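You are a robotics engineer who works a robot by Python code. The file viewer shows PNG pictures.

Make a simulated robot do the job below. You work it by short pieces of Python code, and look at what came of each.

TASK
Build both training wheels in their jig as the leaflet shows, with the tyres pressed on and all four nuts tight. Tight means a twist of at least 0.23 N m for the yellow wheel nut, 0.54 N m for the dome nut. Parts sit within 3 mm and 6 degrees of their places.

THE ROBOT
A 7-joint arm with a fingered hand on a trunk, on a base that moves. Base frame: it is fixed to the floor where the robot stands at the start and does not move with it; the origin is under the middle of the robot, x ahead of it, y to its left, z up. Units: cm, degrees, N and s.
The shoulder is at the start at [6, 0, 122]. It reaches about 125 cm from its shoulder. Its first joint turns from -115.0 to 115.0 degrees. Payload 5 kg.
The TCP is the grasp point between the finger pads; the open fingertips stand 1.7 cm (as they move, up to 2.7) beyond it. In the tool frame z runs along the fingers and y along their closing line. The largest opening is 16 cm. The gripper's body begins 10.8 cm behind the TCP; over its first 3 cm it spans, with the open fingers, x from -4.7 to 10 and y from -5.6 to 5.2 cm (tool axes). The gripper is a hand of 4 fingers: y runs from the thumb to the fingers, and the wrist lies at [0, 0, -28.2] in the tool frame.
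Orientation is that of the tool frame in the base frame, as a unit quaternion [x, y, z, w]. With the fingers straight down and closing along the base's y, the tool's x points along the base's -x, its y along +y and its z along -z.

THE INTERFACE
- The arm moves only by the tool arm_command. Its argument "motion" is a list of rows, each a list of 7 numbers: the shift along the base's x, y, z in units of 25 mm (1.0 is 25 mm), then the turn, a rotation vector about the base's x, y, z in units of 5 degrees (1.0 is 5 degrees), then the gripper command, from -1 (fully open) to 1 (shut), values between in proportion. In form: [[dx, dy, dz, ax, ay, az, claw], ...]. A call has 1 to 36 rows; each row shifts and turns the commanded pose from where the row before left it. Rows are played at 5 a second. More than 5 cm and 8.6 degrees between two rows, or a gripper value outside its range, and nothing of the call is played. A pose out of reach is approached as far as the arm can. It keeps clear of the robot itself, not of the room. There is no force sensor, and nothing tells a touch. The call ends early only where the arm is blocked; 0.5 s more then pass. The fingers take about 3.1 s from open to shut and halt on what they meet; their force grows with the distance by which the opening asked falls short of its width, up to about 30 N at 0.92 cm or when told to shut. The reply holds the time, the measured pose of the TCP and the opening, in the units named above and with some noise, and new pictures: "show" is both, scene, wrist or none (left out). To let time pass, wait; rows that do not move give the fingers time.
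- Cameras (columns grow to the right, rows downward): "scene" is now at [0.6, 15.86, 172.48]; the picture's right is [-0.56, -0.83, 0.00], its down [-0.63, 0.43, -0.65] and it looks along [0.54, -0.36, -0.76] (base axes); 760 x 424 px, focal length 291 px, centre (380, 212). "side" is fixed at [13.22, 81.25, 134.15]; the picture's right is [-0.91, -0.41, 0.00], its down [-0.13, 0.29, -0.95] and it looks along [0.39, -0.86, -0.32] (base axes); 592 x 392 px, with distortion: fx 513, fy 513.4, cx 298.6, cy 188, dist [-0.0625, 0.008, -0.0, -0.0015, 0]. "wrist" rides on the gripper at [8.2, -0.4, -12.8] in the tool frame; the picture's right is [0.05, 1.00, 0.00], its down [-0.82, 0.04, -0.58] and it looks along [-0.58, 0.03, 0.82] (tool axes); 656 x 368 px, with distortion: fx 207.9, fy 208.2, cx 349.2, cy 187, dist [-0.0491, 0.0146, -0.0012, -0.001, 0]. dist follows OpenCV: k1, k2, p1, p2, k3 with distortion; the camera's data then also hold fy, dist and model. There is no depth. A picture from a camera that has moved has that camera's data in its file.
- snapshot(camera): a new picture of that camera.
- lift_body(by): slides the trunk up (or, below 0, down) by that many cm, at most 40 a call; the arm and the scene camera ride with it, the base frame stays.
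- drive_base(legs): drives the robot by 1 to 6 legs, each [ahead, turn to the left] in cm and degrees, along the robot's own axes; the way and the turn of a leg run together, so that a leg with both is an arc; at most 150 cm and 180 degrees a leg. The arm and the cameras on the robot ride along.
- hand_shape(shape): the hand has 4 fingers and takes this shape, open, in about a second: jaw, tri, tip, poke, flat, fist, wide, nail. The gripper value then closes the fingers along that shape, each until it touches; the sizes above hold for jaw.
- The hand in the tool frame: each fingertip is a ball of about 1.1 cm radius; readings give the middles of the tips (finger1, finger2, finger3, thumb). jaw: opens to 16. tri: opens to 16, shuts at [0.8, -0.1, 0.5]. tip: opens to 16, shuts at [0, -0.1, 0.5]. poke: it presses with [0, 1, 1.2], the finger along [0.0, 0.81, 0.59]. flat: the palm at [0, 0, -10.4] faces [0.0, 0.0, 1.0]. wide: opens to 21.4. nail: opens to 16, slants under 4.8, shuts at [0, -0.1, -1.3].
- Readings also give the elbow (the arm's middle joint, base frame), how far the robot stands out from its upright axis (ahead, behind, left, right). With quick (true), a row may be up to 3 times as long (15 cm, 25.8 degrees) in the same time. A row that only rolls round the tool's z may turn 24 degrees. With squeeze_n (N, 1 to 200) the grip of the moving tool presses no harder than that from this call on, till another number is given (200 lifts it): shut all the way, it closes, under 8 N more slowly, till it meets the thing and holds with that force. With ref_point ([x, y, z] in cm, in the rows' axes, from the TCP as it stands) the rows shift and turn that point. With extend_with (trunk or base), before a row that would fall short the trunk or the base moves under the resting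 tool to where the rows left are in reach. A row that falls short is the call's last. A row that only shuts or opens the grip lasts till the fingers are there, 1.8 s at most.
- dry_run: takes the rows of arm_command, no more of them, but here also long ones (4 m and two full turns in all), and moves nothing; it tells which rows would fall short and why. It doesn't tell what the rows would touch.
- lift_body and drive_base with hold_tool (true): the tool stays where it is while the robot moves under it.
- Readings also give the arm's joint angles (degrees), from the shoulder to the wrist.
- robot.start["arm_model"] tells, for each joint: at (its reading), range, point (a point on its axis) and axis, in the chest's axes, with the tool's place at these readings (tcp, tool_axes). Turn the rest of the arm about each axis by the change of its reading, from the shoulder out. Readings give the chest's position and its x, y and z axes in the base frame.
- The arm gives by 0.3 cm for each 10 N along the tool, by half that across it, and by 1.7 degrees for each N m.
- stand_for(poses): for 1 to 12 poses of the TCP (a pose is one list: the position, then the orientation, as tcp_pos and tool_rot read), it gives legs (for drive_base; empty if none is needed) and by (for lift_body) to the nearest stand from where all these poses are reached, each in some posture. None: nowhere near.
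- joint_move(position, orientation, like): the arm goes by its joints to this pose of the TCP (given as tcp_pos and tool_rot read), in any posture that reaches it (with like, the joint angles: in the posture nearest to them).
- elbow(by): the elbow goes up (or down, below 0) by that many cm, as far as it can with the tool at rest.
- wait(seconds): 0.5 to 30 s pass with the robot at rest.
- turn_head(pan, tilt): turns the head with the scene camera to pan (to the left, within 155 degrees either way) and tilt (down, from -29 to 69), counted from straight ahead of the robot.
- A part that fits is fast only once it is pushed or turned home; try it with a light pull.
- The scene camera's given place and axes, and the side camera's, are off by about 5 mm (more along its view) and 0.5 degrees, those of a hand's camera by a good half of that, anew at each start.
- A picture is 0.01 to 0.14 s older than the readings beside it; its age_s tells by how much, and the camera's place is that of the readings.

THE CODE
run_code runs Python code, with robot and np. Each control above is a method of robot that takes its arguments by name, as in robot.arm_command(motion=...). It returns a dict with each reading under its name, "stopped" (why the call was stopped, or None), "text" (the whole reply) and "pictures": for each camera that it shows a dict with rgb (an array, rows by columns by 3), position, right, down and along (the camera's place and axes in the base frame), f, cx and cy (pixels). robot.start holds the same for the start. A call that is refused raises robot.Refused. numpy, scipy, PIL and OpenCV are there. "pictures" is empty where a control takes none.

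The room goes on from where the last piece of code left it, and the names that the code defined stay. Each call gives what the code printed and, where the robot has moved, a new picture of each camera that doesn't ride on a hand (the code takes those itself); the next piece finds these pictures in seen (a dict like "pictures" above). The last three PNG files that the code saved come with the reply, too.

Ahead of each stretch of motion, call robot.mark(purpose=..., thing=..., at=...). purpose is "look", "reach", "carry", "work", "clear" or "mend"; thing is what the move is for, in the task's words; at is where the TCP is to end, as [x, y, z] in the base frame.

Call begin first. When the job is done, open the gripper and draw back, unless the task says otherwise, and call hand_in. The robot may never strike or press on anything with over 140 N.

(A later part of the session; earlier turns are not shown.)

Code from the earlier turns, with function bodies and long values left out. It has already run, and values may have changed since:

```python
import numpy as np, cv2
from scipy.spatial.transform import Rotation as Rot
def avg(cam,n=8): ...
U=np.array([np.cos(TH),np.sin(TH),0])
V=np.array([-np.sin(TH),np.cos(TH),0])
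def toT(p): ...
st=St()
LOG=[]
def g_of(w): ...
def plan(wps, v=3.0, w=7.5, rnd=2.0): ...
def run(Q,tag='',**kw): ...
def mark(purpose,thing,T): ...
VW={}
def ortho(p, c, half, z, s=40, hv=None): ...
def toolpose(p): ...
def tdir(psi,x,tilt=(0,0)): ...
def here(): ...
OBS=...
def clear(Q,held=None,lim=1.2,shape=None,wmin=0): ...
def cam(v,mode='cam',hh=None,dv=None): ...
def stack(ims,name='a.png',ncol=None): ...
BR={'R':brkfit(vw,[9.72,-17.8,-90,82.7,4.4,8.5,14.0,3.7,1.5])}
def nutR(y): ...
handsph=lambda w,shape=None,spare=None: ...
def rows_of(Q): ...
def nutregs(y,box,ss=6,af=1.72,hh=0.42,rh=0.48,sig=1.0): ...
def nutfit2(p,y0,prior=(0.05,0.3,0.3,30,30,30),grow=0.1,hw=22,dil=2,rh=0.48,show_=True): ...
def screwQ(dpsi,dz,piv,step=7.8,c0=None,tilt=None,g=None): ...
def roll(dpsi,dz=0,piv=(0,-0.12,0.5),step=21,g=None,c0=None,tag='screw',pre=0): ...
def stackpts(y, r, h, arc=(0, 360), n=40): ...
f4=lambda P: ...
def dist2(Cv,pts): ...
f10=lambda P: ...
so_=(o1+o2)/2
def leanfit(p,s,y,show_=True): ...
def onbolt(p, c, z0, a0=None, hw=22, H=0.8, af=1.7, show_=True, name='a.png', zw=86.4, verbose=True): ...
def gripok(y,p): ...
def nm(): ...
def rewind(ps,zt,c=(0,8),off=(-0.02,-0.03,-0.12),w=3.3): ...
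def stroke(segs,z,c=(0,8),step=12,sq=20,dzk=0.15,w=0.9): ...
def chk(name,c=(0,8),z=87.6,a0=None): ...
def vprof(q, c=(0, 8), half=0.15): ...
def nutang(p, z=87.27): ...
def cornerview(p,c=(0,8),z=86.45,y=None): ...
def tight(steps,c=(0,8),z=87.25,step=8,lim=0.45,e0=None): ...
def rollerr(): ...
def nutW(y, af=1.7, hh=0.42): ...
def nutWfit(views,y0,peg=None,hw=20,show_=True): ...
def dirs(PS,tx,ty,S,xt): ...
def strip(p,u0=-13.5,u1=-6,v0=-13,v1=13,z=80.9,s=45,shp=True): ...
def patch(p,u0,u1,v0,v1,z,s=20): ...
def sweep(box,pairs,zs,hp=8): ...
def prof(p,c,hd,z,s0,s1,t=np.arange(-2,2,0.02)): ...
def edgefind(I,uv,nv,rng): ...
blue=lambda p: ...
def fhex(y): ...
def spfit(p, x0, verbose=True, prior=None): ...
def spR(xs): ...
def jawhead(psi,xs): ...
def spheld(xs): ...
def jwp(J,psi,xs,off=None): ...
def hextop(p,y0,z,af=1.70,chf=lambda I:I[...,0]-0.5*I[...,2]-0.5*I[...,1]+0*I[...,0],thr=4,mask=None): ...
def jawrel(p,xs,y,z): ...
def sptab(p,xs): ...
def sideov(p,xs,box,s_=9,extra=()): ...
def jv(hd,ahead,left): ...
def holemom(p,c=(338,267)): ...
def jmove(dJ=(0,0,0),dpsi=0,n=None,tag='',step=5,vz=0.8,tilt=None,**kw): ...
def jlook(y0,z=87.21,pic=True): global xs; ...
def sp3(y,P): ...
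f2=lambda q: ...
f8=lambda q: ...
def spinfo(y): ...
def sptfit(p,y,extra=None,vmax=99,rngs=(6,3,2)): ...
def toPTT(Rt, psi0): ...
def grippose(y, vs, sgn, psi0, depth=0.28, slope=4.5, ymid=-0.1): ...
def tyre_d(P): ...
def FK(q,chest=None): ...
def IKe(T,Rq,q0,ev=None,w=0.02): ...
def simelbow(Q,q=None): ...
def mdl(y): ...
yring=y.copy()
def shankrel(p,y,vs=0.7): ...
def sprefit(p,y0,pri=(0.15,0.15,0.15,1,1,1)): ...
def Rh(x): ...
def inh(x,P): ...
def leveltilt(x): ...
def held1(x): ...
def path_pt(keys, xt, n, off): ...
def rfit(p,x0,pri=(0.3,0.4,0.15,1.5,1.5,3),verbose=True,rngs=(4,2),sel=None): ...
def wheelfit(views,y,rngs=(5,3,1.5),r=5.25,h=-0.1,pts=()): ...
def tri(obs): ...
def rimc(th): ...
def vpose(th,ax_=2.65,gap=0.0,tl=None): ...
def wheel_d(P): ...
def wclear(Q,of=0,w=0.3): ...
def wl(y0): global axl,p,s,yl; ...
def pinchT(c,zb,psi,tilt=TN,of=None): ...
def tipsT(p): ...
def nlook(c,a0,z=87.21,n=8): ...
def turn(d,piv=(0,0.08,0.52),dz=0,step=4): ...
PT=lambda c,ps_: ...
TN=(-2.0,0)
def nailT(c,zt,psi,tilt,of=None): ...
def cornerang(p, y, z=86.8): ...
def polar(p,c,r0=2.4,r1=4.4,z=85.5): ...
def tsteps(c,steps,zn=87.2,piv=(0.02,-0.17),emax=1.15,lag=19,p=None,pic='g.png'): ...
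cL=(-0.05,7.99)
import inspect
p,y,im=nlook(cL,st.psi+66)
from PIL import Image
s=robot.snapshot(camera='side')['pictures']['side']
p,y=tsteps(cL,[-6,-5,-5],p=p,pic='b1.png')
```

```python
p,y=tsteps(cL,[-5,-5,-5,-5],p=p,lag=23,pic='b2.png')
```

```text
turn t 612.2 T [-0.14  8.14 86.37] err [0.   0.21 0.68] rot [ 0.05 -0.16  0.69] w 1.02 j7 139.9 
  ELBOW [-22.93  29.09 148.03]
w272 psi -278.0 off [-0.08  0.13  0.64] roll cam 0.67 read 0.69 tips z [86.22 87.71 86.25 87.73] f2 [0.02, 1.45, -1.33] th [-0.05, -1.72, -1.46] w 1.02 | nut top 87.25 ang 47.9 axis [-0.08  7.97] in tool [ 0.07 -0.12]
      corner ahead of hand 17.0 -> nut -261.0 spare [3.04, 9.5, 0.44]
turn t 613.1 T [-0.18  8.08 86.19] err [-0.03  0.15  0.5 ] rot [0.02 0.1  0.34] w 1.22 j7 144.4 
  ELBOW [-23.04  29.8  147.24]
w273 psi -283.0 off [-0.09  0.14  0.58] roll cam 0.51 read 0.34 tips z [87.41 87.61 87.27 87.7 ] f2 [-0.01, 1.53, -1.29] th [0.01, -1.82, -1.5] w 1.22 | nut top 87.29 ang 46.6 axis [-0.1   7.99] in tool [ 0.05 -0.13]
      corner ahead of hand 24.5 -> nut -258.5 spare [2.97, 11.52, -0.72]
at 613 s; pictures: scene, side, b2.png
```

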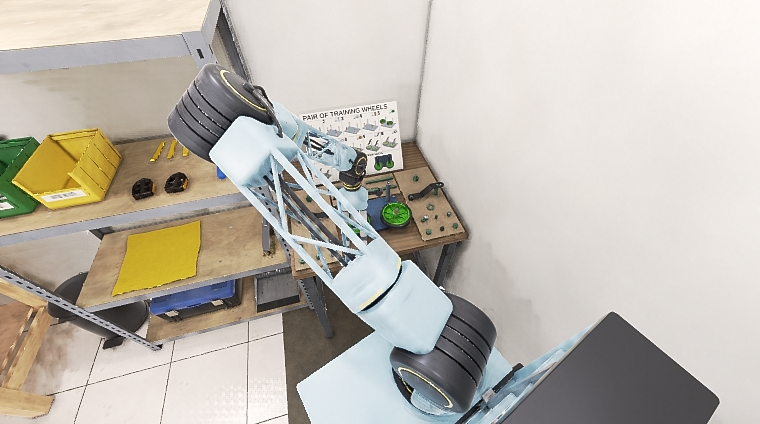

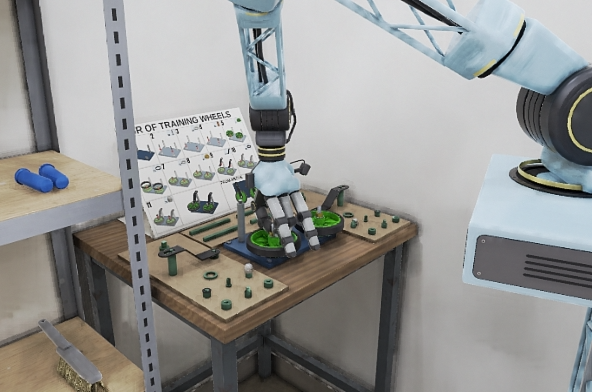

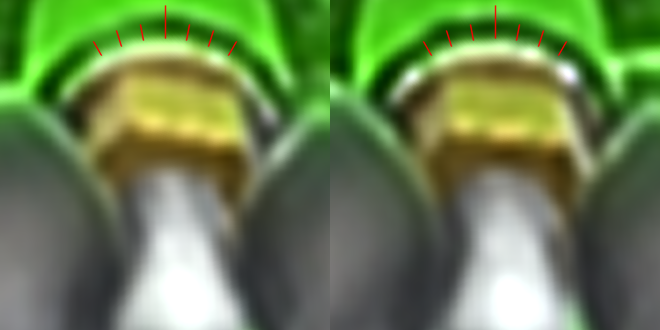

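```python
for i,l in enumerate(LOG):
    r=l[4]
    if r.get('shape')=='nail':
        f=r['fingertips'];
        e=np.degrees((Rot.from_quat(r['tool_rot'])*l[2].inv()).as_rotvec())[2]
        print(i,l[0][:14].ljust(14),'t%.0f'%r['t'],toT(l[1]).round(2),'wc %.2f'%(8*(1-l[3])),'sep %.2f'%(f[1][1]-f[3][1]),'z',f[1][2],f[3][2],'sp %.1f'%f[0][1],'dz %.2f'%(r['tcp_pos'][2]-l[1][2]),'roll %.2f'%e)
```

```text
.39 27.81 80.68] wc 0.00 sep 3.82 z -1.2 -1.51 sp 11.9 dz 0.06 roll 0.10
146 lift           t259 [ 4.39 27.81 85.48] wc 0.00 sep 3.82 z -1.2 -1.51 sp 10.1 dz -0.20 roll 0.10
147 carry          t262 [-0.27  8.2  89.6 ] wc 0.00 sep 3.82 z -1.2 -1.51 sp 9.9 dz -0.13 roll -0.16
148 lower          t263 [-0.2   8.12 88.24] wc 0.00 sep 3.82 z -1.2 -1.51 sp 9.9 dz -0.19 roll -0.16
149 slide          t264 [-0.2   8.18 87.14] wc 0.00 sep 3.82 z -1.2 -1.51 sp 9.9 dz -0.17 roll -0.16
150 grip           t266 [-0.2   8.18 87.14] wc 3.00 sep 5.34 z -1.12 -1.44 sp 12.4 dz -0.15 roll -0.16
151 reach          t268 [-8.8  25.8  83.08] wc 2.70 sep 5.17 z -1.18 -1.36 sp 12.4 dz 0.20 roll 0.02
152 touch          t270 [-8.85 25.85 80.72] wc 2.70 sep 5.17 z -1.18 -1.36 sp 12.4 dz 0.07 roll 0.02
153 grip           t271 [-8.85 25.85 80.72] wc 0.00 sep 3.58 z -1.19 -1.43 sp 12.3 dz 0.04 roll 0.02
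154 lift           t273 [-8.85 25.85 85.52] wc 0.00 sep 3.35 z -1.17 -1.43 sp 10.5 dz 0.05 roll 0.02
155 carry          t275 [-0.21  7.99 89.75] wc 0.00 sep 3.35 z -1.17 -1.43 sp 9.8 dz -0.08 roll 0.12
156 set            t276 [-0.23  8.   89.25] wc 0.00 sep 3.35 z -1.17 -1.43 sp 10.6 dz -0.04 roll 0.11
157 set            t277 [-0.31  7.9  88.9 ] wc 0.00 sep 3.35 z -1.17 -1.43 sp 10.6 dz -0.00 roll 0.11
158 screw          t282 [ 0.06  8.2  88.7 ] wc 0.00 sep 3.35 z -1.17 -1.43 sp 9.4 dz -0.19 roll 0.15
159 push           t283 [ 0.06  8.26 88.35] wc 0.00 sep 3.29 z -1.17 -1.28 sp 10.8 dz -0.10 roll 0.15
160 grip           t284 [ 0.06  8.26 88.35] wc 3.20 sep 5.50 z -1.2 -1.4 sp 12.3 dz -0.12 roll 0.15
161 up             t285 [ 0.06  8.26 89.75] wc 3.20 sep 5.50 z -1.2 -1.4 sp 12.2 dz -0.09 roll 0.11
202 shape          t373 [ -8.5 -19.   92.5] wc 16.00 sep 17.92 z 0.75 0.56 sp 11.6 dz 0.06 roll -0.15
203 reach          t376 [ -8.94 -25.49  83.31] wc 3.20 sep 5.68 z -1.21 -1.3 sp 12.1 dz -0.02 roll -0.15
204 touch          t378 [ -8.92 -25.51  80.92] wc 3.20 sep 5.54 z -1.21 -1.3 sp 12.2 dz 0.25 roll -0.15
205 grip           t379 [ -8.92 -25.51  80.92] wc 1.20 sep 3.64 z -1.23 -1.34 sp 11.3 dz 0.22 roll -0.25
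206 slide          t381 [ -9.37 -27.13  81.12] wc 1.20 sep 3.64 z -1.23 -1.34 sp 10.8 dz 0.27 roll -0.09
207 grip           t383 [ -9.37 -27.13  81.12] wc 3.20 sep 5.56 z -1.15 -1.35 sp 12.4 dz 0.26 roll -0.09
208 reach          t385 [ -9.39 -26.38  81.7 ] wc 2.90 sep 5.29 z -1.29 -1.41 sp 12.4 dz 0.01 roll -0.02
209 touch          t386 [ -9.59 -26.37  80.82] wc 2.90 sep 5.29 z -1.29 -1.41 sp 12.4 dz 0.07 roll -0.14
210 grip           t388 [ -9.59 -26.37  80.82] wc 0.00 sep 3.16 z -1.2 -1.36 sp 11.2 dz 0.34 roll -0.30
211 lift           t390 [ -9.59 -26.37  85.62] wc 0.00 sep 3.19 z -1.2 -1.42 sp 10.1 dz 0.06 roll -0.14
212 carry          t395 [-0.45 -7.8  89.79] wc 0.00 sep 3.19 z -1.2 -1.42 sp 9.6 dz -0.05 roll -0.26
213 set            t397 [-0.41 -7.82 88.67] wc 0.00 sep 3.19 z -1.2 -1.42 sp 9.6 dz 0.08 roll -0.16
214 set            t397 [-0.21 -7.89 88.52] wc 0.00 sep 3.19 z -1.2 -1.42 sp 9.6 dz 0.08 roll -0.16
215 grip           t399 [-0.21 -7.89 88.52] wc 3.20 sep 5.45 z -1.11 -1.39 sp 12.4 dz 0.10 roll -0.16
216 up             t400 [-0.21 -7.89 89.62] wc 3.20 sep 5.41 z -1.11 -1.38 sp 12.3 dz 0.18 roll 0.06
239 hover          t476 [-10.03  -0.5   82.3 ] wc 2.80 sep 5.18 z -1.25 -1.34 sp 12.3 dz 0.23 roll 0.05
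240 down           t478 [-9.74 -0.45 79.75] wc 2.80 sep 5.18 z -1.25 -1.34 sp 12.3 dz 0.21 roll 0.05
241 down           t478 [-9.74 -0.5  79.55] wc 2.80 sep 5.16 z -1.25 -1.41 sp 12.3 dz 0.26 roll 0.05
242 grip           t479 [-9.74 -0.5  79.55] wc 0.00 sep 3.48 z -1.25 -1.54 sp 12.2 dz 0.23 roll 0.05
243 lift           t480 [-10.04  -0.5   81.55] wc 0.00 sep 3.45 z -1.22 -1.47 sp 11.1 dz 0.21 roll 0.05
244 grip           t481 [-10.04  -0.5   81.55] wc 0.00 sep 3.39 z -1.22 -1.44 sp 11.5 dz 0.14 roll 0.05
245 to right nut   t486 [ -6.33 -13.9   89.32] wc 0.00 sep 3.36 z -1.22 -1.31 sp 11.5 dz 0.33 roll -0.10
246 down           t487 [ -6.47 -13.88  87.07] wc 0.00 sep 3.36 z -1.22 -1.31 sp 11.5 dz 0.28 roll 0.14
247 align          t488 [ -6.53 -13.77  86.87] wc 0.00 sep 3.36 z -1.22 -1.31 sp 11.5 dz 0.28 roll -0.04
248 down           t489 [ -6.52 -13.78  86.27] wc 0.00 sep 3.25 z -1.09 -1.39 sp 11.7 dz 0.28 roll -0.04
249 seat           t490 [ -6.44 -13.73  86.39] wc 0.00 sep 1.84 z -1.61 -1.55 sp 10.7 dz 0.20 roll 0.09
250 up             t492 [ -7.94 -13.73  93.39] wc 0.00 sep 1.65 z -1.31 -1.5 sp 9.9 dz 0.13 roll 0.09
287 down           t565 [ 0.13 -7.94 87.35] wc 2.80 sep 5.08 z -1.21 -1.39 sp 12.4 dz 0.11 roll 0.10
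288 down           t566 [ 0.17 -8.12 86.06] wc 2.30 sep 4.64 z -1.26 -1.46 sp 11.9 dz 0.12 roll 0.15
289 pinch          t568 [ 0.21 -8.09 86.12] wc 0.70 sep 3.55 z -1.2 -1.43 sp 11.9 dz 0.37 roll 0.16
290 turn           t569 [ 0.19 -8.1  85.82] wc 0.45 sep 3.51 z -1.33 -1.43 sp 11.7 dz 0.59 roll 0.18
291 turn           t570 [ 0.17 -8.11 85.82] wc 0.45 sep 3.50 z -1.21 -1.43 sp 11.3 dz 0.61 roll 0.36
292 turn           t571 [ 0.15 -8.11 85.82] wc 0.45 sep 3.50 z -1.21 -1.43 sp 10.3 dz 0.61 roll 0.21
293 turn           t572 [ 0.13 -8.12 85.82] wc 0.45 sep 3.36 z -1.21 -1.44 sp 9.4 dz 0.60 roll 0.39
294 turn           t572 [ 0.11 -8.12 85.82] wc 0.45 sep 3.36 z -1.21 -1.44 sp 9.4 dz 0.56 roll 0.53
295 turn           t573 [ 0.08 -8.12 85.82] wc 0.45 sep 3.36 z -1.21 -1.44 sp 9.4 dz 0.56 roll 0.64
296 turn           t574 [ 0.06 -8.11 85.82] wc 0.45 sep 3.36 z -1.21 -1.44 sp 9.4 dz 0.56 roll 0.73
297 open           t574 [ 0.06 -8.11 86.32] wc 2.80 sep 3.75 z -1.15 -1.43 sp 9.4 dz 0.14 roll 0.26
298 pinch          t577 [ 0.13 -8.12 85.8 ] wc 0.45 sep 3.42 z -1.42 -1.33 sp 9.9 dz 0.54 roll -0.05
299 turn           t578 [ 0.1  -8.11 85.8 ] wc 0.45 sep 3.33 z -1.25 -1.33 sp 9.5 dz 0.56 roll 0.37
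300 turn           t578 [ 0.08 -8.11 85.8 ] wc 0.45 sep 3.33 z -1.25 -1.33 sp 9.5 dz 0.55 roll 0.81
301 turn           t579 [ 0.07 -8.1  85.8 ] wc 0.45 sep 3.33 z -1.25 -1.33 sp 9.5 dz 0.54 roll 0.52
302 turn           t580 [ 0.05 -8.1  85.8 ] wc 0.45 sep 3.33 z -1.25 -1.33 sp 9.5 dz 0.54 roll 0.50
303 grip           t581 [ 0.05 -8.1  85.8 ] wc 2.80 sep 5.10 z -1.24 -1.41 sp 12.4 dz 0.19 roll -0.01
304 to left nut    t584 [-0.17  7.98 87.04] wc 2.60 sep 4.94 z -1.11 -1.37 sp 12.5 dz 0.32 roll 0.30
305 pinch          t587 [-0.16  8.04 85.71] wc 0.45 sep 3.26 z -1.23 -1.35 sp 10.5 dz 0.49 roll 0.30
306 turn           t588 [-0.17  8.09 85.71] wc 0.45 sep 3.22 z -1.23 -1.53 sp 10.5 dz 0.90 roll 0.13
307 turn           t592 [-0.16  8.13 85.71] wc 0.45 sep 3.22 z -1.23 -1.53 sp 10.5 dz 0.89 roll 0.22
308 turn           t597 [-0.15  8.17 85.71] wc 0.45 sep 3.22 z -1.23 -1.53 sp 10.5 dz 0.92 roll 0.52
309 turn           t598 [-0.14  8.2  85.71] wc 0.45 sep 3.22 z -1.23 -1.53 sp 10.5 dz 0.68 roll 0.47
310 turn           t599 [-0.13  8.22 85.71] wc 0.45 sep 3.17 z -1.38 -1.45 sp 10.5 dz 0.54 roll 0.08
311 turn           t600 [-0.11  8.24 85.71] wc 0.45 sep 3.24 z -1.35 -1.45 sp 11.8 dz 0.40 roll 0.42
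312 upright        t602 [ 0.31  7.84 86.21] wc 2.70 sep 4.80 z -1.5 -1.4 sp 12.5 dz 0.43 roll -0.01
313 rewind         t604 [-0.16  7.88 86.41] wc 2.70 sep 5.00 z -1.26 -1.4 sp 12.5 dz 0.13 roll -0.04
314 pinch          t606 [-0.1   7.88 85.69] wc 0.60 sep 3.34 z -1.44 -1.56 sp 11.6 dz 0.45 roll -0.04
315 turn           t607 [-0.11  7.88 85.69] wc 0.60 sep 3.17 z -1.43 -1.49 sp 11.8 dz 0.58 roll 0.30
316 turn           t608 [-0.14  7.94 85.69] wc 0.60 sep 3.09 z -1.33 -1.5 sp 11.2 dz 0.51 roll 0.01
317 turn           t610 [-0.03  7.93 85.69] wc 0.60 sep 3.15 z -1.33 -1.37 sp 9.7 dz 0.62 roll 0.72
318 turn           t611 [-0.12  7.89 85.69] wc 0.60 sep 3.03 z -1.37 -1.49 sp 9.4 dz 0.62 roll 0.42
319 turn           t611 [-0.12  7.91 85.69] wc 0.60 sep 3.05 z -1.33 -1.49 sp 9.4 dz 0.65 roll 0.58
320 turn           t612 [-0.14  7.93 85.69] wc 0.60 sep 3.17 z -1.33 -1.46 sp 9.5 dz 0.68 roll 0.69
321 turn           t613 [-0.15  7.93 85.69] wc 0.60 sep 3.35 z -1.29 -1.5 sp 11.5 dz 0.50 roll 0.34
at 613 s; pictures: none, as the robot has not moved
```

```python
mark('clear','left yellow wheel nut',here()+[0,0,0.5])
g=g_of(2.8);q=np.r_[here()+[0,0,0.45],st.psi,st.tilt,g]
run(np.array([np.r_[here()+[0,0,0.25],st.psi,st.tilt,g],q,q]),'release')
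p,y,im=nlook(cL,st.psi+23+60)
s=avg('side',4)
try:
    yw,ax=wheelfit([(p,np.zeros(2),0.7,3,1.5),(s,so_,1.5,10,0.6)],[0,8,85.85,0,0])
except Exception as e: print(e)
stack([im],'c1.png')
print(BR);print({k:v for k,v in OBS.items()})
```

```text
release t 614.2 T [-0.24  8.16 86.4 ] err [-0.08  0.23  0.26] rot [-0.06  0.18  0.24] w 2.37 j7 144.6 
  ELBOW [-23.26  29.77 147.46]
w274 psi -283.0 off [-0.19  0.07  0.21] roll cam 0.37 read 0.24 tips z [88.14 87.68 88.14 87.57] f2 [0.02, 2.3, -1.24] th [-0.03, -2.68, -1.34] w 2.37 | nut top 87.32 ang 45.1 axis [-0.04  7.96] in tool [-0.02 -0.27]
  rim [-0.08  7.92 85.96  0.37 -1.25] axis [-0.02 -0.01  1.  ] lean 1.3 n [70, 44] 94 head bottom [-0.01  7.94 82.61] nut mid [-0.1   7.91 86.93]
{'R': array([  9.72, -17.79, -90.1 ,  82.44,   4.44,   8.61,  14.12,   4.07,   1.49]), 'L': array([ 9.76, 17.75, 89.96, 82.46,  4.43,  8.66, 14.21,  4.02,  1.4 ])}
{'wall': ('box', [-200, 60, -80, -34.6, 0, 250]), 'shelf': ('box', [6.5, 50, 36, 120, 0, 200]), 'boardR': ('box', [-12, 27.6, -32.6, -15.5, 70, 81]), 'boardL': ('box', [-12, 27.6, 15.5, 32.6, 70, 81]), 'jig': ('box', [-2.5, 13.5, -12, 12, 70, 81.6]), 'leaf': ('leaf', None), 'postL': ('cyl', [11.1, 8, 0.9, 92.6]), 'sockL': ('cyl', [0, 8, 1.75, 83.1]), 'wheelL': ('cyl', [np.float64(20.53), np.float64(24.03), 1.2, 84.0]), 'tyreL': ('box', [17, 25, 1.5, 14, 70, 82.1]), 'slvL': ('cyl', [-3, 24.15, 0.5, 82.8]), 'pegIL': ('cyl', [-9, 18.5, 1.1, 82.2]), 'pegOL': ('cyl', [-9, 29.7, 1.1, 82.2]), 'pegYL': ('cyl', [-9, 24.15, 0.72, 82.2]), 'pegDL': ('cyl', [-3.1, 18.5, 1.0, 84.3]), 'pegBL': ('cyl', [-3, 29.8, 1, 82.8]), 'holdL': ('cyl', [3, 24.2, 1.5, 81.5]), 'postR': ('cyl', [11.1, -8, 0.9, 92.6]), 'sockR': ('cyl', [0, -8, 1.75, 83.1]), 'wheelR': ('cyl', [np.float64(20.52), np.float64(-24.01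), 1.2, 84.0]), 'tyreR': ('box', [17, 25, -14, -1.5, 70, 82.1]), 'slvR': ('cyl', [-3, -24.15, 0.5, 82.8]), 'pegIR': ('cyl', [-9, -18.5, 1.1, 82.2]), 'pegOR': ('cyl', [-9, -29.7, 1.1, 82.2]), 'pegYR': ('cyl', [-9, -24.15, 0.72, 82.2]), 'pegDR': ('cyl', [-3, -18.5, 0.9, 83]), 'pegBR': ('cyl', [-3, -29.8, 1, 82.8]), 'holdR': ('cyl', [3, -24.2, 1.5, 81.5]), 'domeR': ('cyl', [-1.74, -19.74, 0.98, 82.95]), 'boltR': ('cyl', [0, -8, 0.5, 89.1]), 'boltL': ('cyl', [0, 8, 0.5, 89.1]), 'brkPedL': ('cyl', [9.75, 29, 0.9, 86.8]), 'brkPedR': ('cyl', [9.75, -29, 0.9, 86.8]), 'whlL': ('cyl', [0, 8, 6.3, 85.85]), 'whlR': ('cyl', [0, -8, 6.3, 85.85]), 'brkL': ('brk', array([ 9.76, 17.75, 89.96, 82.46,  4.43,  8.66, 14.21,  4.02,  1.4 ])), 'brkPinL': ('cyl', [np.float64(9.764982263165642), np.float64(17.74666608302936), 0.5, 82.9]), 'brkLoPedL': ('cyl', [np.float64(9.764982263165642), np.float64(17.74666608302936), 1.1, 82.1]), 'brkR': ('brk', array([  9.72, -17.79, -90.1 ,  82.44,   4.44,   8.61,  14.12,   4.07,   1.49])), 'brkPinR': ('cyl', [np.float64(9.718644142225378), np.float64(-17.790737768579316), 0.5, 82.9]), 'brkLoPedR': ('cyl', [np.float64(9.718644142225378), np.float64(-17.790737768579316), 1.1, 82.1]), 'pegYLp': ('cyl', [-9, 24.15, 0.42, 83.05]), 'pegYRp': ('cyl', [-9, -24.15, 0.42, 83.05]), 'pegILp': ('cyl', [-9, 18.5, 0.4, 82.7]), 'pegOLp': ('cyl', [-9, 29.7, 0.4, 82.7]), 'pegIRp': ('cyl', [-9, -18.5, 0.4, 82.7]), 'pegORp': ('cyl', [-9, -29.7, 0.4, 82.7]), 'ynutL': ('cyl', [0, 8, 1.07, 87.25]), 'hubL': ('cyl', [0, 8, 1.35, 86.2]), 'hubR': ('cyl', [0, -8, 1.35, 86.2]), 'ynutR': ('cyl', [0, -8, 1.07, 87.3]), 'table': ('box', [-13.4, 40, -34, 34, 70, 80.15])}
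at 614 s; pictures: scene, side, c1.png
```

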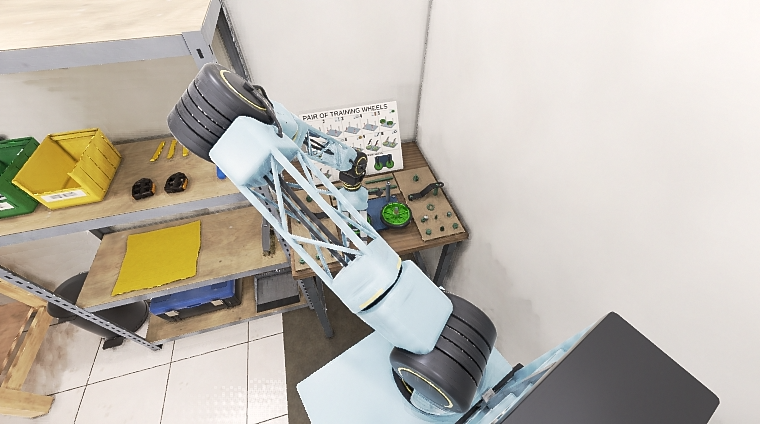

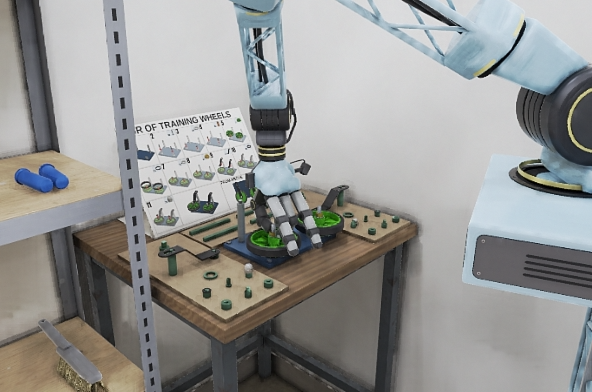

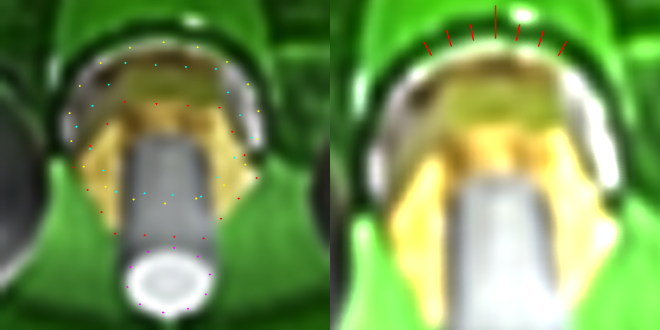

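```python
for i,l in enumerate(LOG):
    r=l[4]
    if i>160 and r.get('shape')!='nail':
        f=r['fingertips'];
        e=np.degrees((Rot.from_quat(r['tool_rot'])*l[2].inv()).as_rotvec())[2]
        print(i,l[0][:10].ljust(10),'t%.0f'%r['t'],toT(l[1]).round(1),'wc %.2f'%(8*(1-l[3])),'sep %.2f'%(f[1][1]-f[3][1]),'z',f[1][2],f[3][2],'f1 %.1f'%f[0][1],'dz %.2f'%(r['tcp_pos'][2]-l[1][2]),'r %.2f'%e)
```

```text
dz -0.13 r 0.01
170 back       t304 [-0.1  8.1 88.1] wc 3.60 sep 5.86 z 0.55 0.37 f1 2.9 dz -0.11 r 0.11
171 grip       t306 [-0.1  8.1 88.1] wc 0.90 sep 3.53 z 0.66 0.35 f1 0.9 dz -0.10 r -0.04
172 screw      t308 [-0.   8.1 88. ] wc 0.90 sep 3.65 z 0.72 0.38 f1 1.4 dz -0.04 r 0.09
173 screw      t310 [ 0.   8.1 88. ] wc 0.90 sep 3.72 z 0.72 0.45 f1 1.4 dz -0.04 r 0.03
174 screw      t312 [-0.  8. 88.] wc 0.90 sep 3.72 z 0.72 0.45 f1 1.4 dz -0.00 r -0.15
175 screw      t314 [-0.1  8.  88. ] wc 0.90 sep 3.72 z 0.72 0.45 f1 1.4 dz -0.11 r -0.29
176 rewind     t319 [ 0.   8.  88.1] wc 3.30 sep 5.56 z 0.53 0.36 f1 2.7 dz -0.07 r 0.78
177 screw      t323 [-0.1  8.1 88. ] wc 0.90 sep 3.50 z 0.7 0.38 f1 1.2 dz -0.01 r -0.21
178 screw      t326 [ 0.   8.1 88. ] wc 0.90 sep 3.58 z 0.7 0.37 f1 1.2 dz -0.00 r -0.23
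179 rewind     t331 [ 0.   8.  87.9] wc 3.30 sep 5.62 z 0.7 0.5 f1 2.6 dz 0.11 r 0.24
180 screw      t335 [-0.   8.  87.9] wc 0.90 sep 3.56 z 0.69 0.43 f1 1.1 dz 0.15 r -0.08
181 screw      t337 [-0.   8.1 87.9] wc 0.90 sep 3.63 z 0.69 0.46 f1 1.3 dz 0.16 r -0.13
182 screw      t340 [ 0.   8.1 87.9] wc 0.90 sep 3.63 z 0.69 0.46 f1 1.3 dz 0.28 r -0.24
183 rewind     t344 [ 0.1  8.  87.7] wc 3.30 sep 5.60 z 0.67 0.43 f1 2.7 dz -0.12 r 0.08
184 screw      t348 [ 0.   8.  87.7] wc 0.50 sep 3.26 z 0.52 0.44 f1 1.1 dz 0.68 r 0.03
185 grip       t349 [ 0.   8.  87.7] wc 3.60 sep 5.89 z 0.48 0.34 f1 2.8 dz -0.02 r 0.03
186 seat       t350 [-0.1  8.1 87.5] wc 3.60 sep 5.89 z 0.48 0.34 f1 2.8 dz 0.20 r 0.03
187 grip       t352 [-0.1  8.1 87.5] wc 1.00 sep 3.22 z 0.73 0.15 f1 0.9 dz 0.63 r 0.02
188 screw      t353 [-0.1  8.1 87.5] wc 1.00 sep 3.55 z 0.73 0.25 f1 1.4 dz 0.55 r 0.16
189 grip       t354 [-0.1  8.1 87.5] wc 3.20 sep 5.41 z 0.58 0.39 f1 2.6 dz -0.02 r 0.16
190 seat       t355 [-0.1  8.1 88. ] wc 3.20 sep 5.41 z 0.58 0.39 f1 2.6 dz 0.17 r -0.06
191 grip       t357 [-0.1  8.1 88. ] wc 0.90 sep 3.52 z 0.59 0.33 f1 1.2 dz 0.29 r 0.19
192 screw      t359 [-0.1  8.1 88. ] wc 0.90 sep 3.57 z 0.59 0.37 f1 1.4 dz 0.34 r -0.07
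193 screw      t361 [-0.1  8.1 88. ] wc 0.90 sep 3.40 z 0.6 0.32 f1 1.2 dz 0.33 r 0.23
194 grip       t362 [-0.1  8.1 88. ] wc 3.20 sep 5.42 z 0.69 0.41 f1 2.7 dz -0.01 r 0.23
195 rewind     t363 [-0.2  8.2 87.9] wc 3.20 sep 5.42 z 0.69 0.41 f1 2.7 dz 0.08 r 0.06
196 grip       t364 [-0.2  8.2 87.8] wc 0.90 sep 3.39 z 0.72 0.25 f1 1.1 dz 0.58 r 0.06
197 screw      t366 [-0.2  8.2 87.8] wc 0.90 sep 3.39 z 0.64 0.3 f1 1.3 dz 0.55 r -0.02
198 screw      t367 [-0.2  8.2 87.8] wc 0.90 sep 3.53 z 0.69 0.3 f1 1.2 dz 0.56 r 0.35
199 screw      t368 [-0.2  8.2 87.8] wc 0.90 sep 3.64 z 0.78 0.3 f1 1.2 dz 0.57 r 0.23
200 grip       t369 [-0.2  8.2 87.8] wc 3.20 sep 5.69 z 0.51 0.32 f1 2.6 dz -0.03 r 0.13
201 reach      t372 [ -8.5 -19.   92.5] wc 3.20 sep 5.69 z 0.51 0.32 f1 2.6 dz 0.06 r -0.15
217 shape      t401 [-0.2 -7.9 89.6] wc 16.00 sep 17.85 z 0.69 0.6 f1 9.2 dz 0.14 r 0.06
218 reach      t405 [ 0.  -7.9 88.1] wc 3.30 sep 5.84 z 0.64 0.36 f1 2.8 dz 0.04 r 0.06
219 screw      t408 [-0.1 -7.8 88. ] wc 0.90 sep 3.44 z 0.7 0.39 f1 1.1 dz 0.01 r 0.00
220 screw      t412 [ 0.  -7.8 88. ] wc 0.90 sep 3.57 z 0.73 0.39 f1 1.1 dz 0.11 r -0.25
221 rewind     t417 [ 0. -8. 88.] wc 3.30 sep 5.68 z 0.64 0.42 f1 2.7 dz 0.15 r 0.31
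222 screw      t424 [ 0.1 -8.  87.9] wc 0.90 sep 3.74 z 0.73 0.37 f1 1.2 dz 0.17 r -0.09
223 rewind     t428 [ 0.  -8.  87.9] wc 3.30 sep 5.55 z 0.68 0.28 f1 2.6 dz 0.23 r 0.31
224 screw      t435 [ 0.1 -8.  87.9] wc 0.90 sep 3.61 z 0.66 0.37 f1 1.3 dz 0.19 r -0.41
225 rewind     t440 [ 0.  -8.  87.9] wc 3.30 sep 5.58 z 0.79 0.41 f1 2.7 dz 0.24 r 0.06
226 screw      t446 [ 0.1 -8.  87.9] wc 0.90 sep 3.58 z 0.68 0.46 f1 1.4 dz 0.16 r -0.25
227 rewind     t451 [ 0.  -8.  87.9] wc 3.30 sep 5.55 z 0.73 0.38 f1 2.7 dz 0.27 r 0.10
228 screw      t455 [-0.  -8.  87.9] wc 0.90 sep 3.35 z 0.69 0.4 f1 1.2 dz 0.69 r -0.13
229 screw      t457 [-0.  -7.9 87.9] wc 0.90 sep 3.19 z 0.65 0.31 f1 1.1 dz 0.51 r -0.10
230 open       t459 [-0.  -7.9 88. ] wc 3.60 sep 5.93 z 0.61 0.44 f1 3.0 dz 0.22 r -0.10
231 open       t460 [-0.  -7.9 88.6] wc 3.60 sep 5.96 z 0.61 0.4 f1 3.0 dz 0.29 r 0.01
232 to spanner t464 [-10.   -0.6  84. ] wc 3.20 sep 5.66 z 0.53 0.36 f1 2.7 dz 0.15 r 0.02
233 down       t466 [-10.   -0.6  81.4] wc 3.00 sep 5.26 z 0.63 0.34 f1 2.5 dz 0.42 r 0.11
234 level      t466 [-10.1  -0.7  81.5] wc 3.00 sep 5.29 z 0.62 0.36 f1 2.5 dz 0.32 r 0.11
235 even       t467 [-10.1  -0.7  81.4] wc 2.50 sep 3.85 z 0.51 0.06 f1 2.0 dz 0.29 r 0.11
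236 grip       t468 [-10.1  -0.7  81.4] wc 0.00 sep 3.47 z 0.69 0.35 f1 1.6 dz 0.51 r 0.20
237 lift       t470 [-10.2  -0.7  82.8] wc 0.00 sep 2.28 z 0.57 0.33 f1 0.7 dz 0.14 r 0.11
238 up         t471 [-10.   -0.3  89. ] wc 0.00 sep 1.73 z 0.69 0.13 f1 -0.5 dz -0.02 r -0.05
251 turn       t497 [-11.2 -14.4  91.3] wc 3.97 sep 5.99 z 0.64 0.28 f1 3.1 dz 0.23 r 0.37
252 turn       t498 [-11.8 -14.8  89.7] wc 3.33 sep 5.68 z 0.61 0.4 f1 2.7 dz 0.31 r 0.03
253 turn       t502 [-11.6 -14.8  88.4] wc 3.11 sep 5.32 z 0.55 0.46 f1 2.5 dz 0.24 r 0.11
254 hover      t503 [-10.9 -14.5  86.3] wc 3.00 sep 5.32 z 0.55 0.46 f1 2.5 dz 0.28 r -0.08
255 down       t504 [ -9.6 -14.   82.9] wc 2.80 sep 5.14 z 0.67 0.39 f1 2.4 dz 0.24 r 0.03
256 grip       t506 [ -9.7 -13.8  83. ] wc 0.00 sep 3.61 z 0.58 0.27 f1 1.8 dz 0.14 r -0.21
257 lift       t508 [-11.1 -12.   85.7] wc 0.00 sep 2.44 z 0.62 0.38 f1 1.0 dz 0.17 r 0.24
258 to bolt    t510 [-7.3 -8.  88.8] wc 0.00 sep 1.80 z 0.84 0.32 f1 0.2 dz 0.28 r 0.17
259 behind bol t521 [-5.6 -8.1 86.8] wc 0.15 sep 2.30 z 0.93 0.35 f1 0.4 dz 0.19 r 0.02
260 hinge      t523 [-3.4 -8.  88.2] wc 0.15 sep 2.13 z 0.93 0.41 f1 0.4 dz 0.32 r 0.14
261 hinge      t524 [-2.1 -8.4 88.6] wc 0.15 sep 2.13 z 0.93 0.41 f1 0.3 dz 0.24 r 0.19
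262 ease       t529 [-2.9 -8.4 88.5] wc 0.15 sep 2.30 z 0.91 0.41 f1 0.5 dz 0.27 r 0.19
263 hinge      t535 [-1.6 -8.4 88.4] wc 0.15 sep 2.19 z 0.85 0.41 f1 0.5 dz 0.20 r 0.08
264 open       t538 [-0.1 -8.  88.5] wc 3.00 sep 5.28 z 0.68 0.35 f1 2.5 dz 0.24 r -0.05
265 down       t539 [-0.1 -8.  87.4] wc 2.30 sep 4.55 z 0.62 0.46 f1 2.3 dz 0.26 r 0.22
266 grip       t541 [-0.1 -8.  87.4] wc 0.00 sep 3.76 z 0.74 0.45 f1 0.9 dz 0.35 r 0.22
267 press      t543 [-0.1 -8.  86.9] wc 1.50 sep 4.01 z 0.76 0.31 f1 1.9 dz 0.60 r 0.22
268 grip       t543 [-0.1 -8.  86.9] wc 0.85 sep 4.01 z 0.76 0.31 f1 1.5 dz 0.56 r 0.11
269 ease       t544 [-0.1 -7.9 87. ] wc 0.75 sep 4.01 z 0.76 0.31 f1 1.5 dz 0.42 r 0.11
270 turn       t545 [-0.1 -7.9 86.9] wc 0.75 sep 4.01 z 0.76 0.31 f1 1.5 dz 0.54 r 0.30
271 turn       t546 [-0.1 -7.9 86.9] wc 0.75 sep 4.01 z 0.76 0.31 f1 1.5 dz 0.49 r 0.31
272 turn       t546 [-0.1 -7.9 86.9] wc 0.75 sep 4.08 z 0.69 0.31 f1 1.5 dz 0.49 r 0.20
273 turn       t547 [-0.1 -7.9 86.9] wc 0.75 sep 4.08 z 0.69 0.31 f1 1.5 dz 0.47 r 0.19
274 turn       t548 [-0.1 -7.9 86.9] wc 0.75 sep 4.18 z 0.73 0.31 f1 1.5 dz 0.50 r 0.40
275 regrip     t550 [ 0.1 -7.9 87.5] wc 2.30 sep 4.51 z 0.59 0.41 f1 2.1 dz 0.16 r 0.10
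276 pinch      t550 [ 0.1 -8.1 87.4] wc 1.35 sep 3.94 z 0.58 0.36 f1 1.8 dz 0.38 r 0.19
277 squeeze    t551 [ 0.1 -8.  86.9] wc 0.70 sep 4.00 z 0.59 0.36 f1 1.7 dz 0.62 r 0.26
278 turn       t552 [ 0.1 -8.  86.9] wc 0.70 sep 4.00 z 0.59 0.36 f1 1.6 dz 0.61 r 0.13
279 turn       t552 [ 0.1 -8.  86.9] wc 0.70 sep 4.05 z 0.66 0.36 f1 1.6 dz 0.59 r 0.43
280 turn       t553 [ 0.1 -8.  86.9] wc 0.70 sep 4.05 z 0.66 0.36 f1 1.6 dz 0.62 r 0.16
281 recentre   t554 [ 0.3 -7.7 87. ] wc 2.25 sep 4.45 z 0.69 0.35 f1 2.1 dz 0.59 r 0.24
282 shut       t556 [ 0.2 -7.6 86.7] wc 0.00 sep 4.17 z 0.8 0.53 f1 1.0 dz 0.84 r 0.07
283 turn       t557 [ 0.2 -7.6 86.7] wc 0.00 sep 4.07 z 0.87 0.62 f1 0.7 dz 0.90 r 0.02
284 turn       t558 [ 0.2 -7.6 86.7] wc 0.00 sep 3.92 z 0.73 0.38 f1 0.6 dz 0.76 r 0.17
285 open       t559 [ 0.2 -7.6 87.4] wc 3.00 sep 5.19 z 0.56 0.38 f1 2.5 dz 0.29 r 0.01
286 up         t561 [-0. -8. 93.] wc 3.20 sep 5.66 z 0.57 0.41 f1 2.7 dz 0.29 r -0.03
at 614 s; pictures: none, as the robot has not moved
```

```python
ims=[cv2.resize(np.clip(VW[k]['rgb'],0,255).astype(np.uint8),None,fx=1.3,fy=1.3,interpolation=cv2.INTER_CUBIC) for k in['w196','w200','w202','w204','w205','w206']]
stack(ims,'d1.png',2)
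ims=[cv2.resize(np.clip(VW[k]['rgb'],0,255).astype(np.uint8),None,fx=1.3,fy=1.3,interpolation=cv2.INTER_CUBIC) for k in['w207','w208','w209','w210','w211','w212']]
stack(ims,'d2.png',2)
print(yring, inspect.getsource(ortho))
print([k for k in VW.keys() if not k.startswith('w')])
```

```text
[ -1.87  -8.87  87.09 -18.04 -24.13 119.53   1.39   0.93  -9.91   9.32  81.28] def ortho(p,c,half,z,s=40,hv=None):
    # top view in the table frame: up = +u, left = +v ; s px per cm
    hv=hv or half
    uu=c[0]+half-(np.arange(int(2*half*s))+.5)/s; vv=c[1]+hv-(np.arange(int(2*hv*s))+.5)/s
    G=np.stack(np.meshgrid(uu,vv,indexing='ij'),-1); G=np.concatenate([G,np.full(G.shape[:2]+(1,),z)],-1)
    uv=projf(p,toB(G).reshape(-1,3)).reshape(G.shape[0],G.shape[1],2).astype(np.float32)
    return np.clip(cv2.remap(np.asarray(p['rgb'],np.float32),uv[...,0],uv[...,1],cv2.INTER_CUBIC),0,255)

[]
at 614 s; pictures: d1.png, d2.png
```

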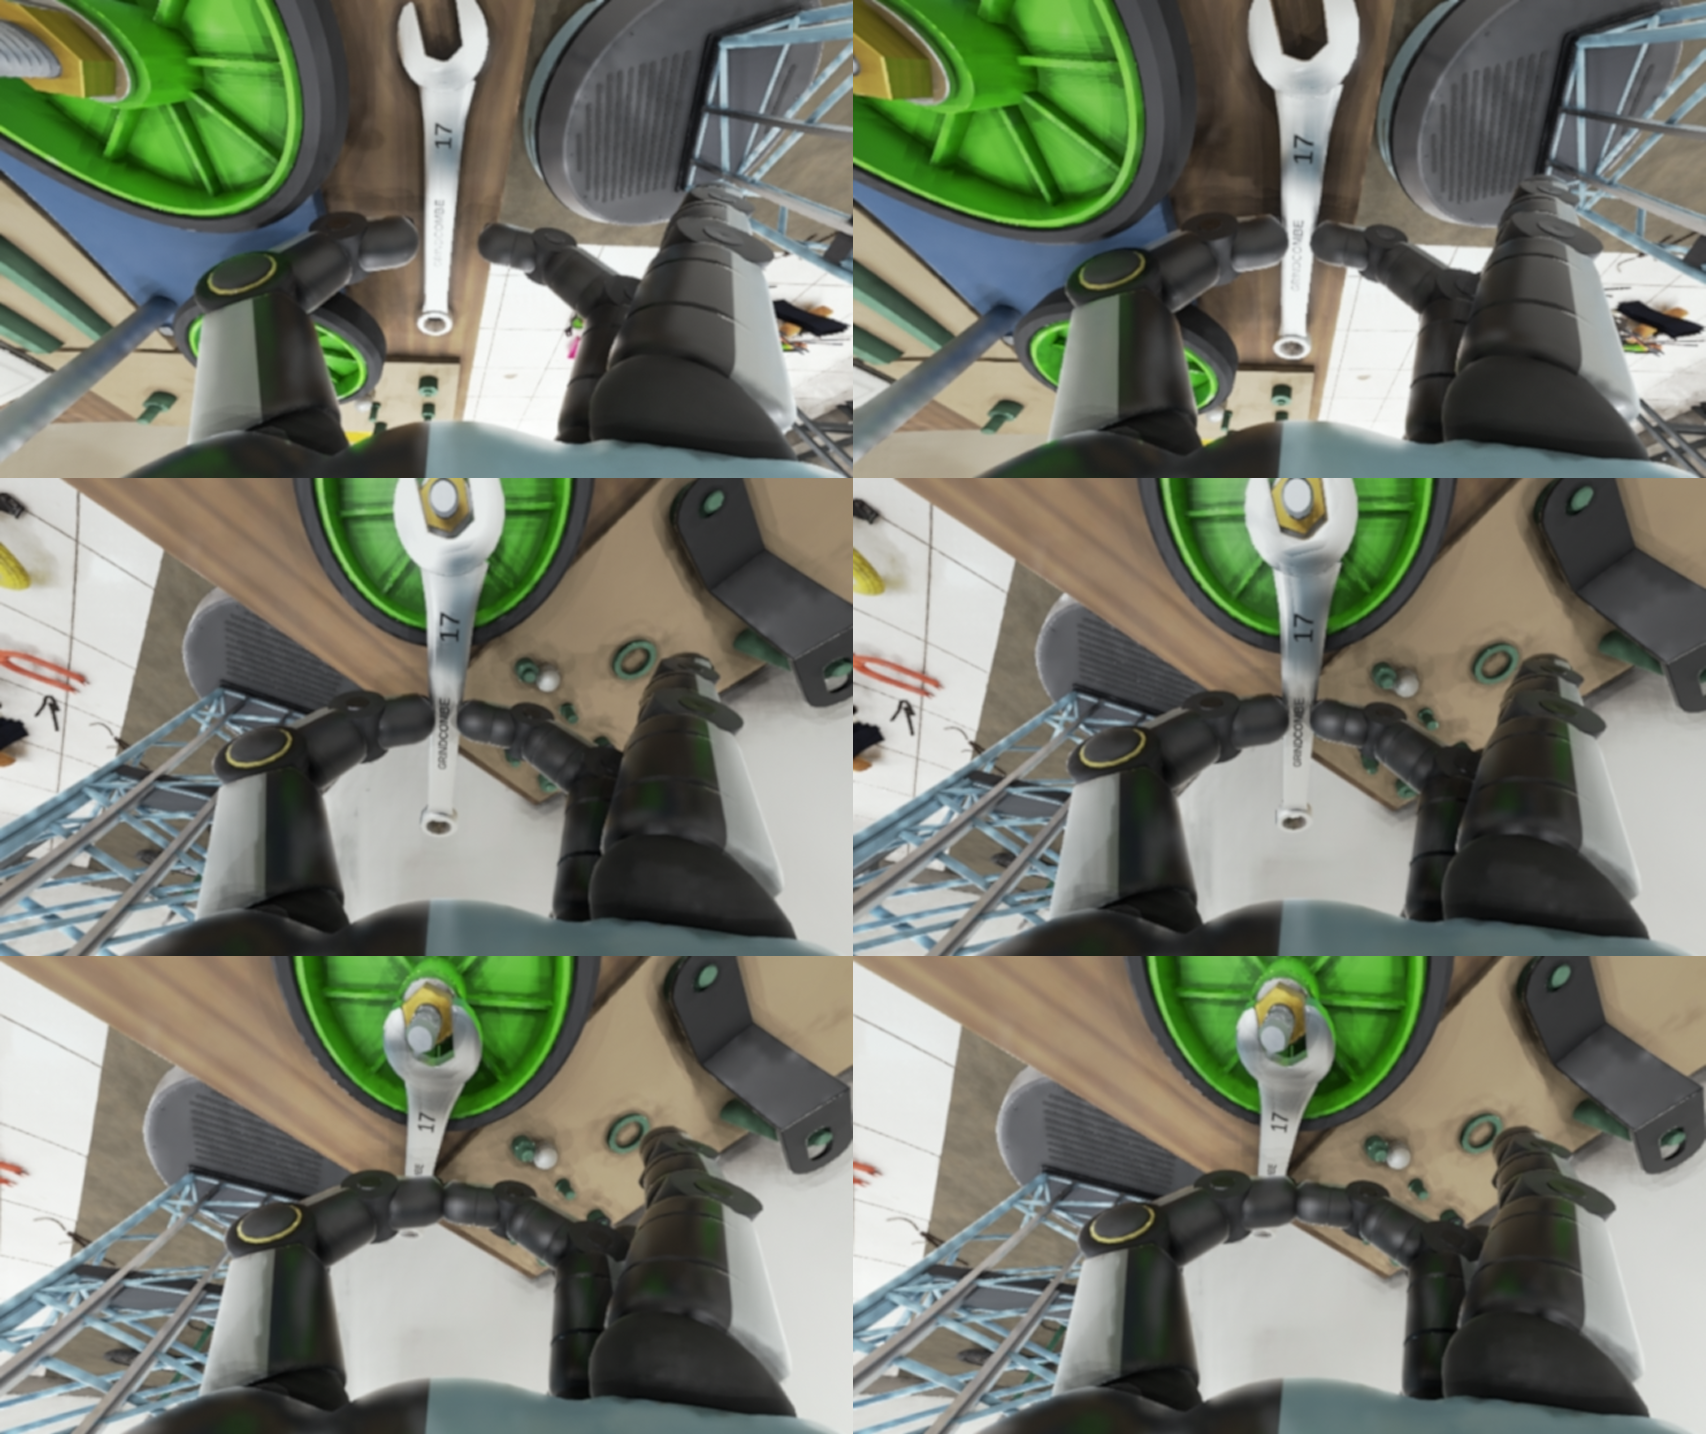

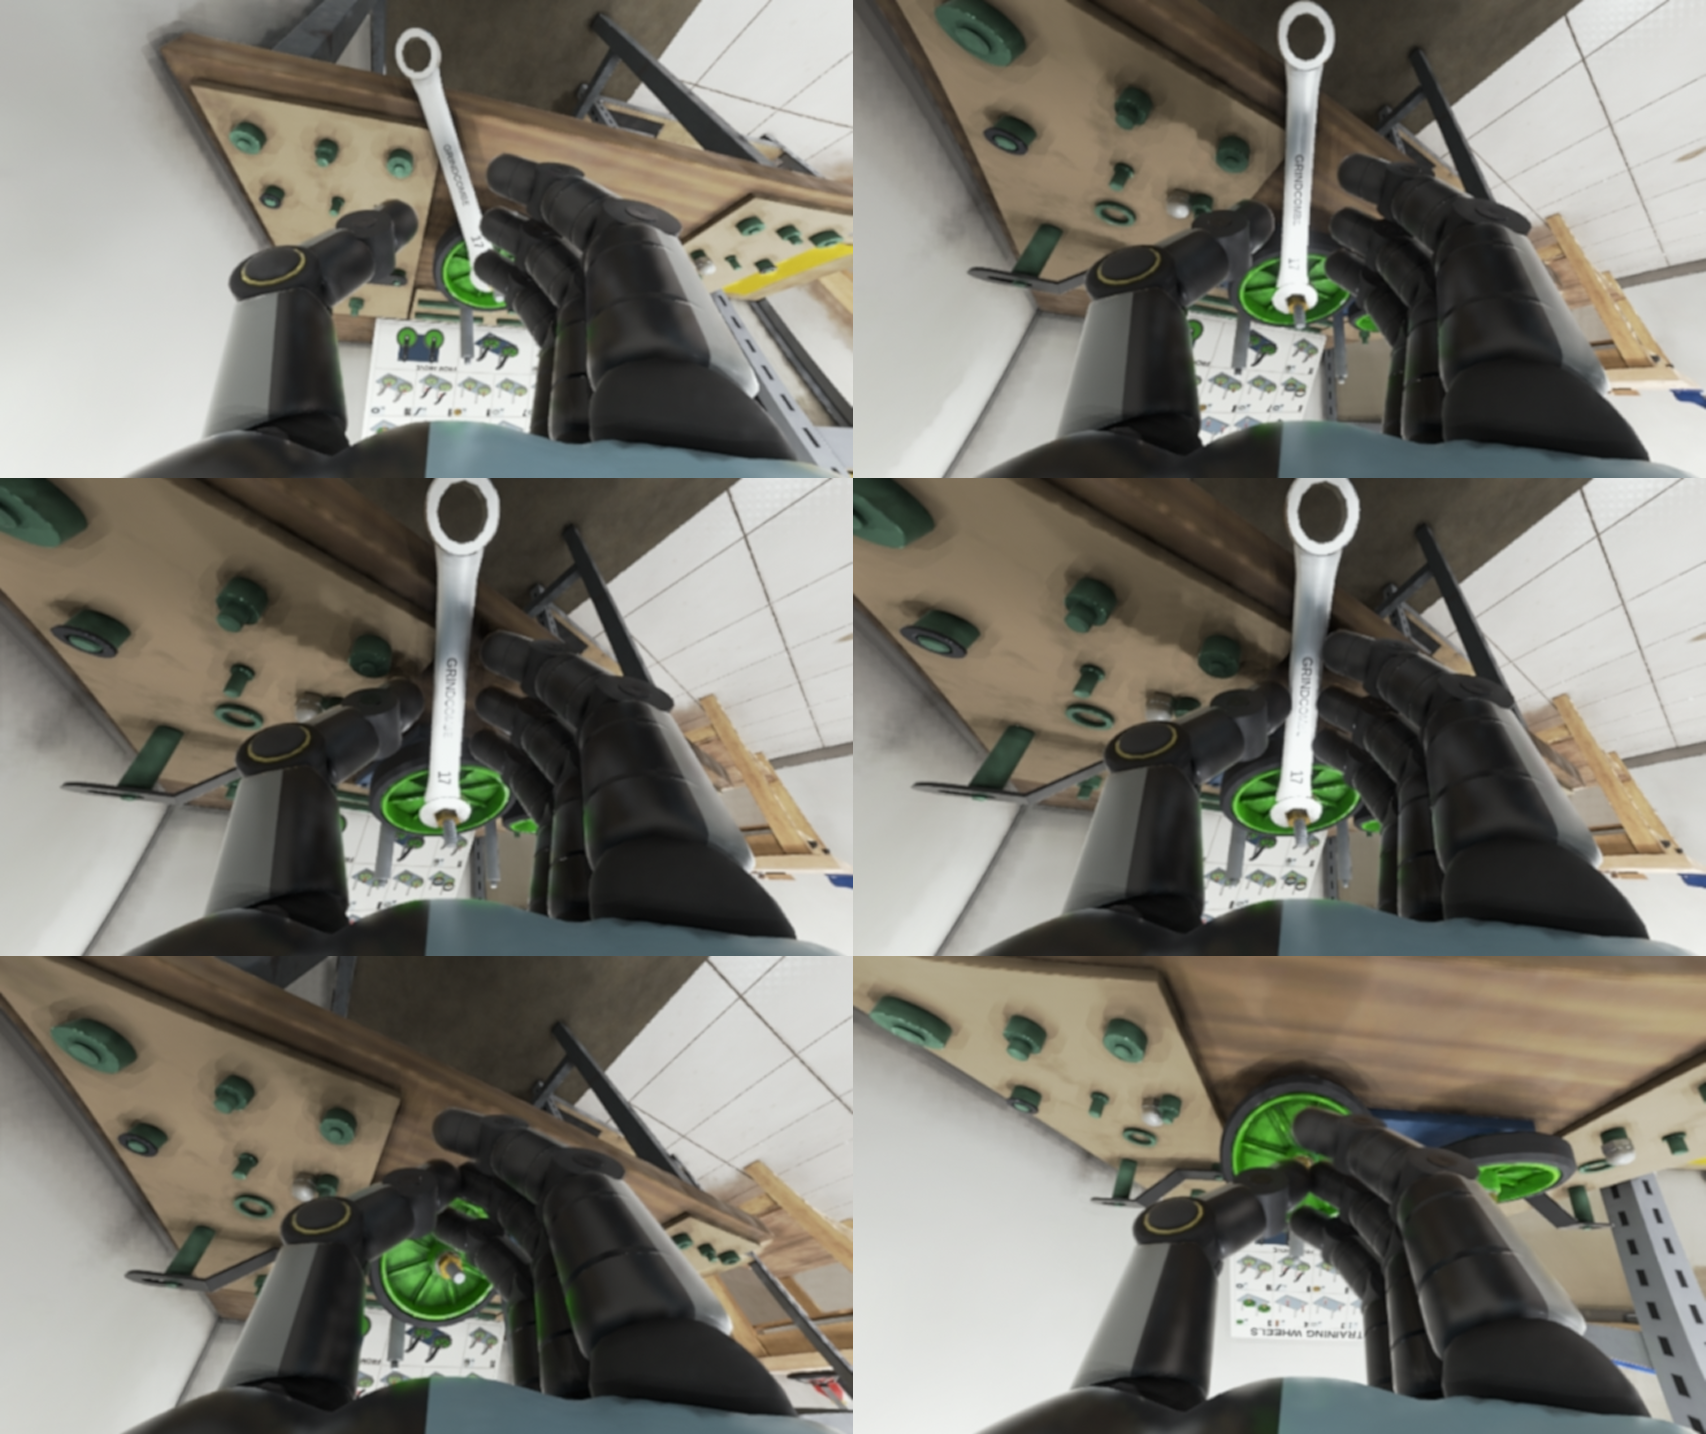

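```python
TT=(-3.5,0)
mark('reach','left yellow wheel nut',[-0.05,7.99,87.8])
Q=plan([([-0.1,7.95,91.2],-195,2.8,TT)],v=1.0,w=8.0)
clear(Q,lim=0.8);print(simelbow(Q))
run(Q,'up')
r=robot.hand_shape(shape='tip');st.shape='tip';st.g=-1;st.last=r;print(r['fingertips'])
T=pinchT(cL,87.7,-195,TT,of=np.array([-0.1,0.05,0.15]))
Q=plan([(T+[0,0,1.6],None,5.5),(T,None,2.6)],rnd=0.5)
clear(Q,lim=0.8)
run(Q,'down')
p,y,im=nlook(cL,-195+60);print(st.last['fingertips'],cornerang(p,y));stack([im],'e1.png')
```

```text
clear: {'whlL': (0.37, '0%', [0.0, -3.0, -1.0]), 'ynutL': (0.29, '0%', [0.0, -3.0, -1.0]), 'hubL': (0.52, '0%', [0.0, -3.0, -1.0])}
(array([29.6, 29.3, 28.8, 28.3, 27.8, 27.3, 26.8, 26.3, 25.7, 25.1, 24.5, 23.8, 23.3, 23.1]), array([-16.,  44., -37., 116.,  40.,  34.,  76.]))
up t 617.5 T [-0.03  8.12 91.47] err [0.07 0.17 0.27] rot [-0.08 -0.09  0.02] w 2.83 j7 76.2 
  ELBOW [-25.72  23.35 155.39]
[[3.0, 12.3, -1.21], [0.01, 8.98, 0.68], [-3.03, 12.55, -1.5], [0.01, -8.96, 0.51]]
  clear: {'ynutL': (0.19, '97%', [0.0, -3.0, 0.0]), 'whlL': (0.45, '97%', [0.0, -3.0, 0.0]), 'hubL': (0.5, '97%', [0.0, -3.0, 0.0]), 'boltL': (0.74, '97%', [0.0, -3.0, 0.0])}
down t 621.7 T [-0.14  8.05 88.33] err [-0.18  0.12  0.26] rot [-0.2  -0.1  -0.08] w 2.93 j7 74.6 
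  ELBOW [-23.84  23.2  153.76]
w275 psi -195.0 off [-0.18 -0.08  0.32] roll cam -0.05 read -0.08 tips z [90.36 88.03 90.44 87.88] f2 [0.01, 2.06, 0.5] th [0.03, -2.73, 0.33] w 2.93 | nut top 87.27 ang 46.1 axis [-0.06  7.97] in tool [ 0.04 -0.22]
[[3.01, 12.14, -1.18], [0.01, 2.06, 0.5], [-2.95, 12.31, -1.25], [0.03, -2.73, 0.33]] -1.5
at 622 s; pictures: scene, side, e1.png
```

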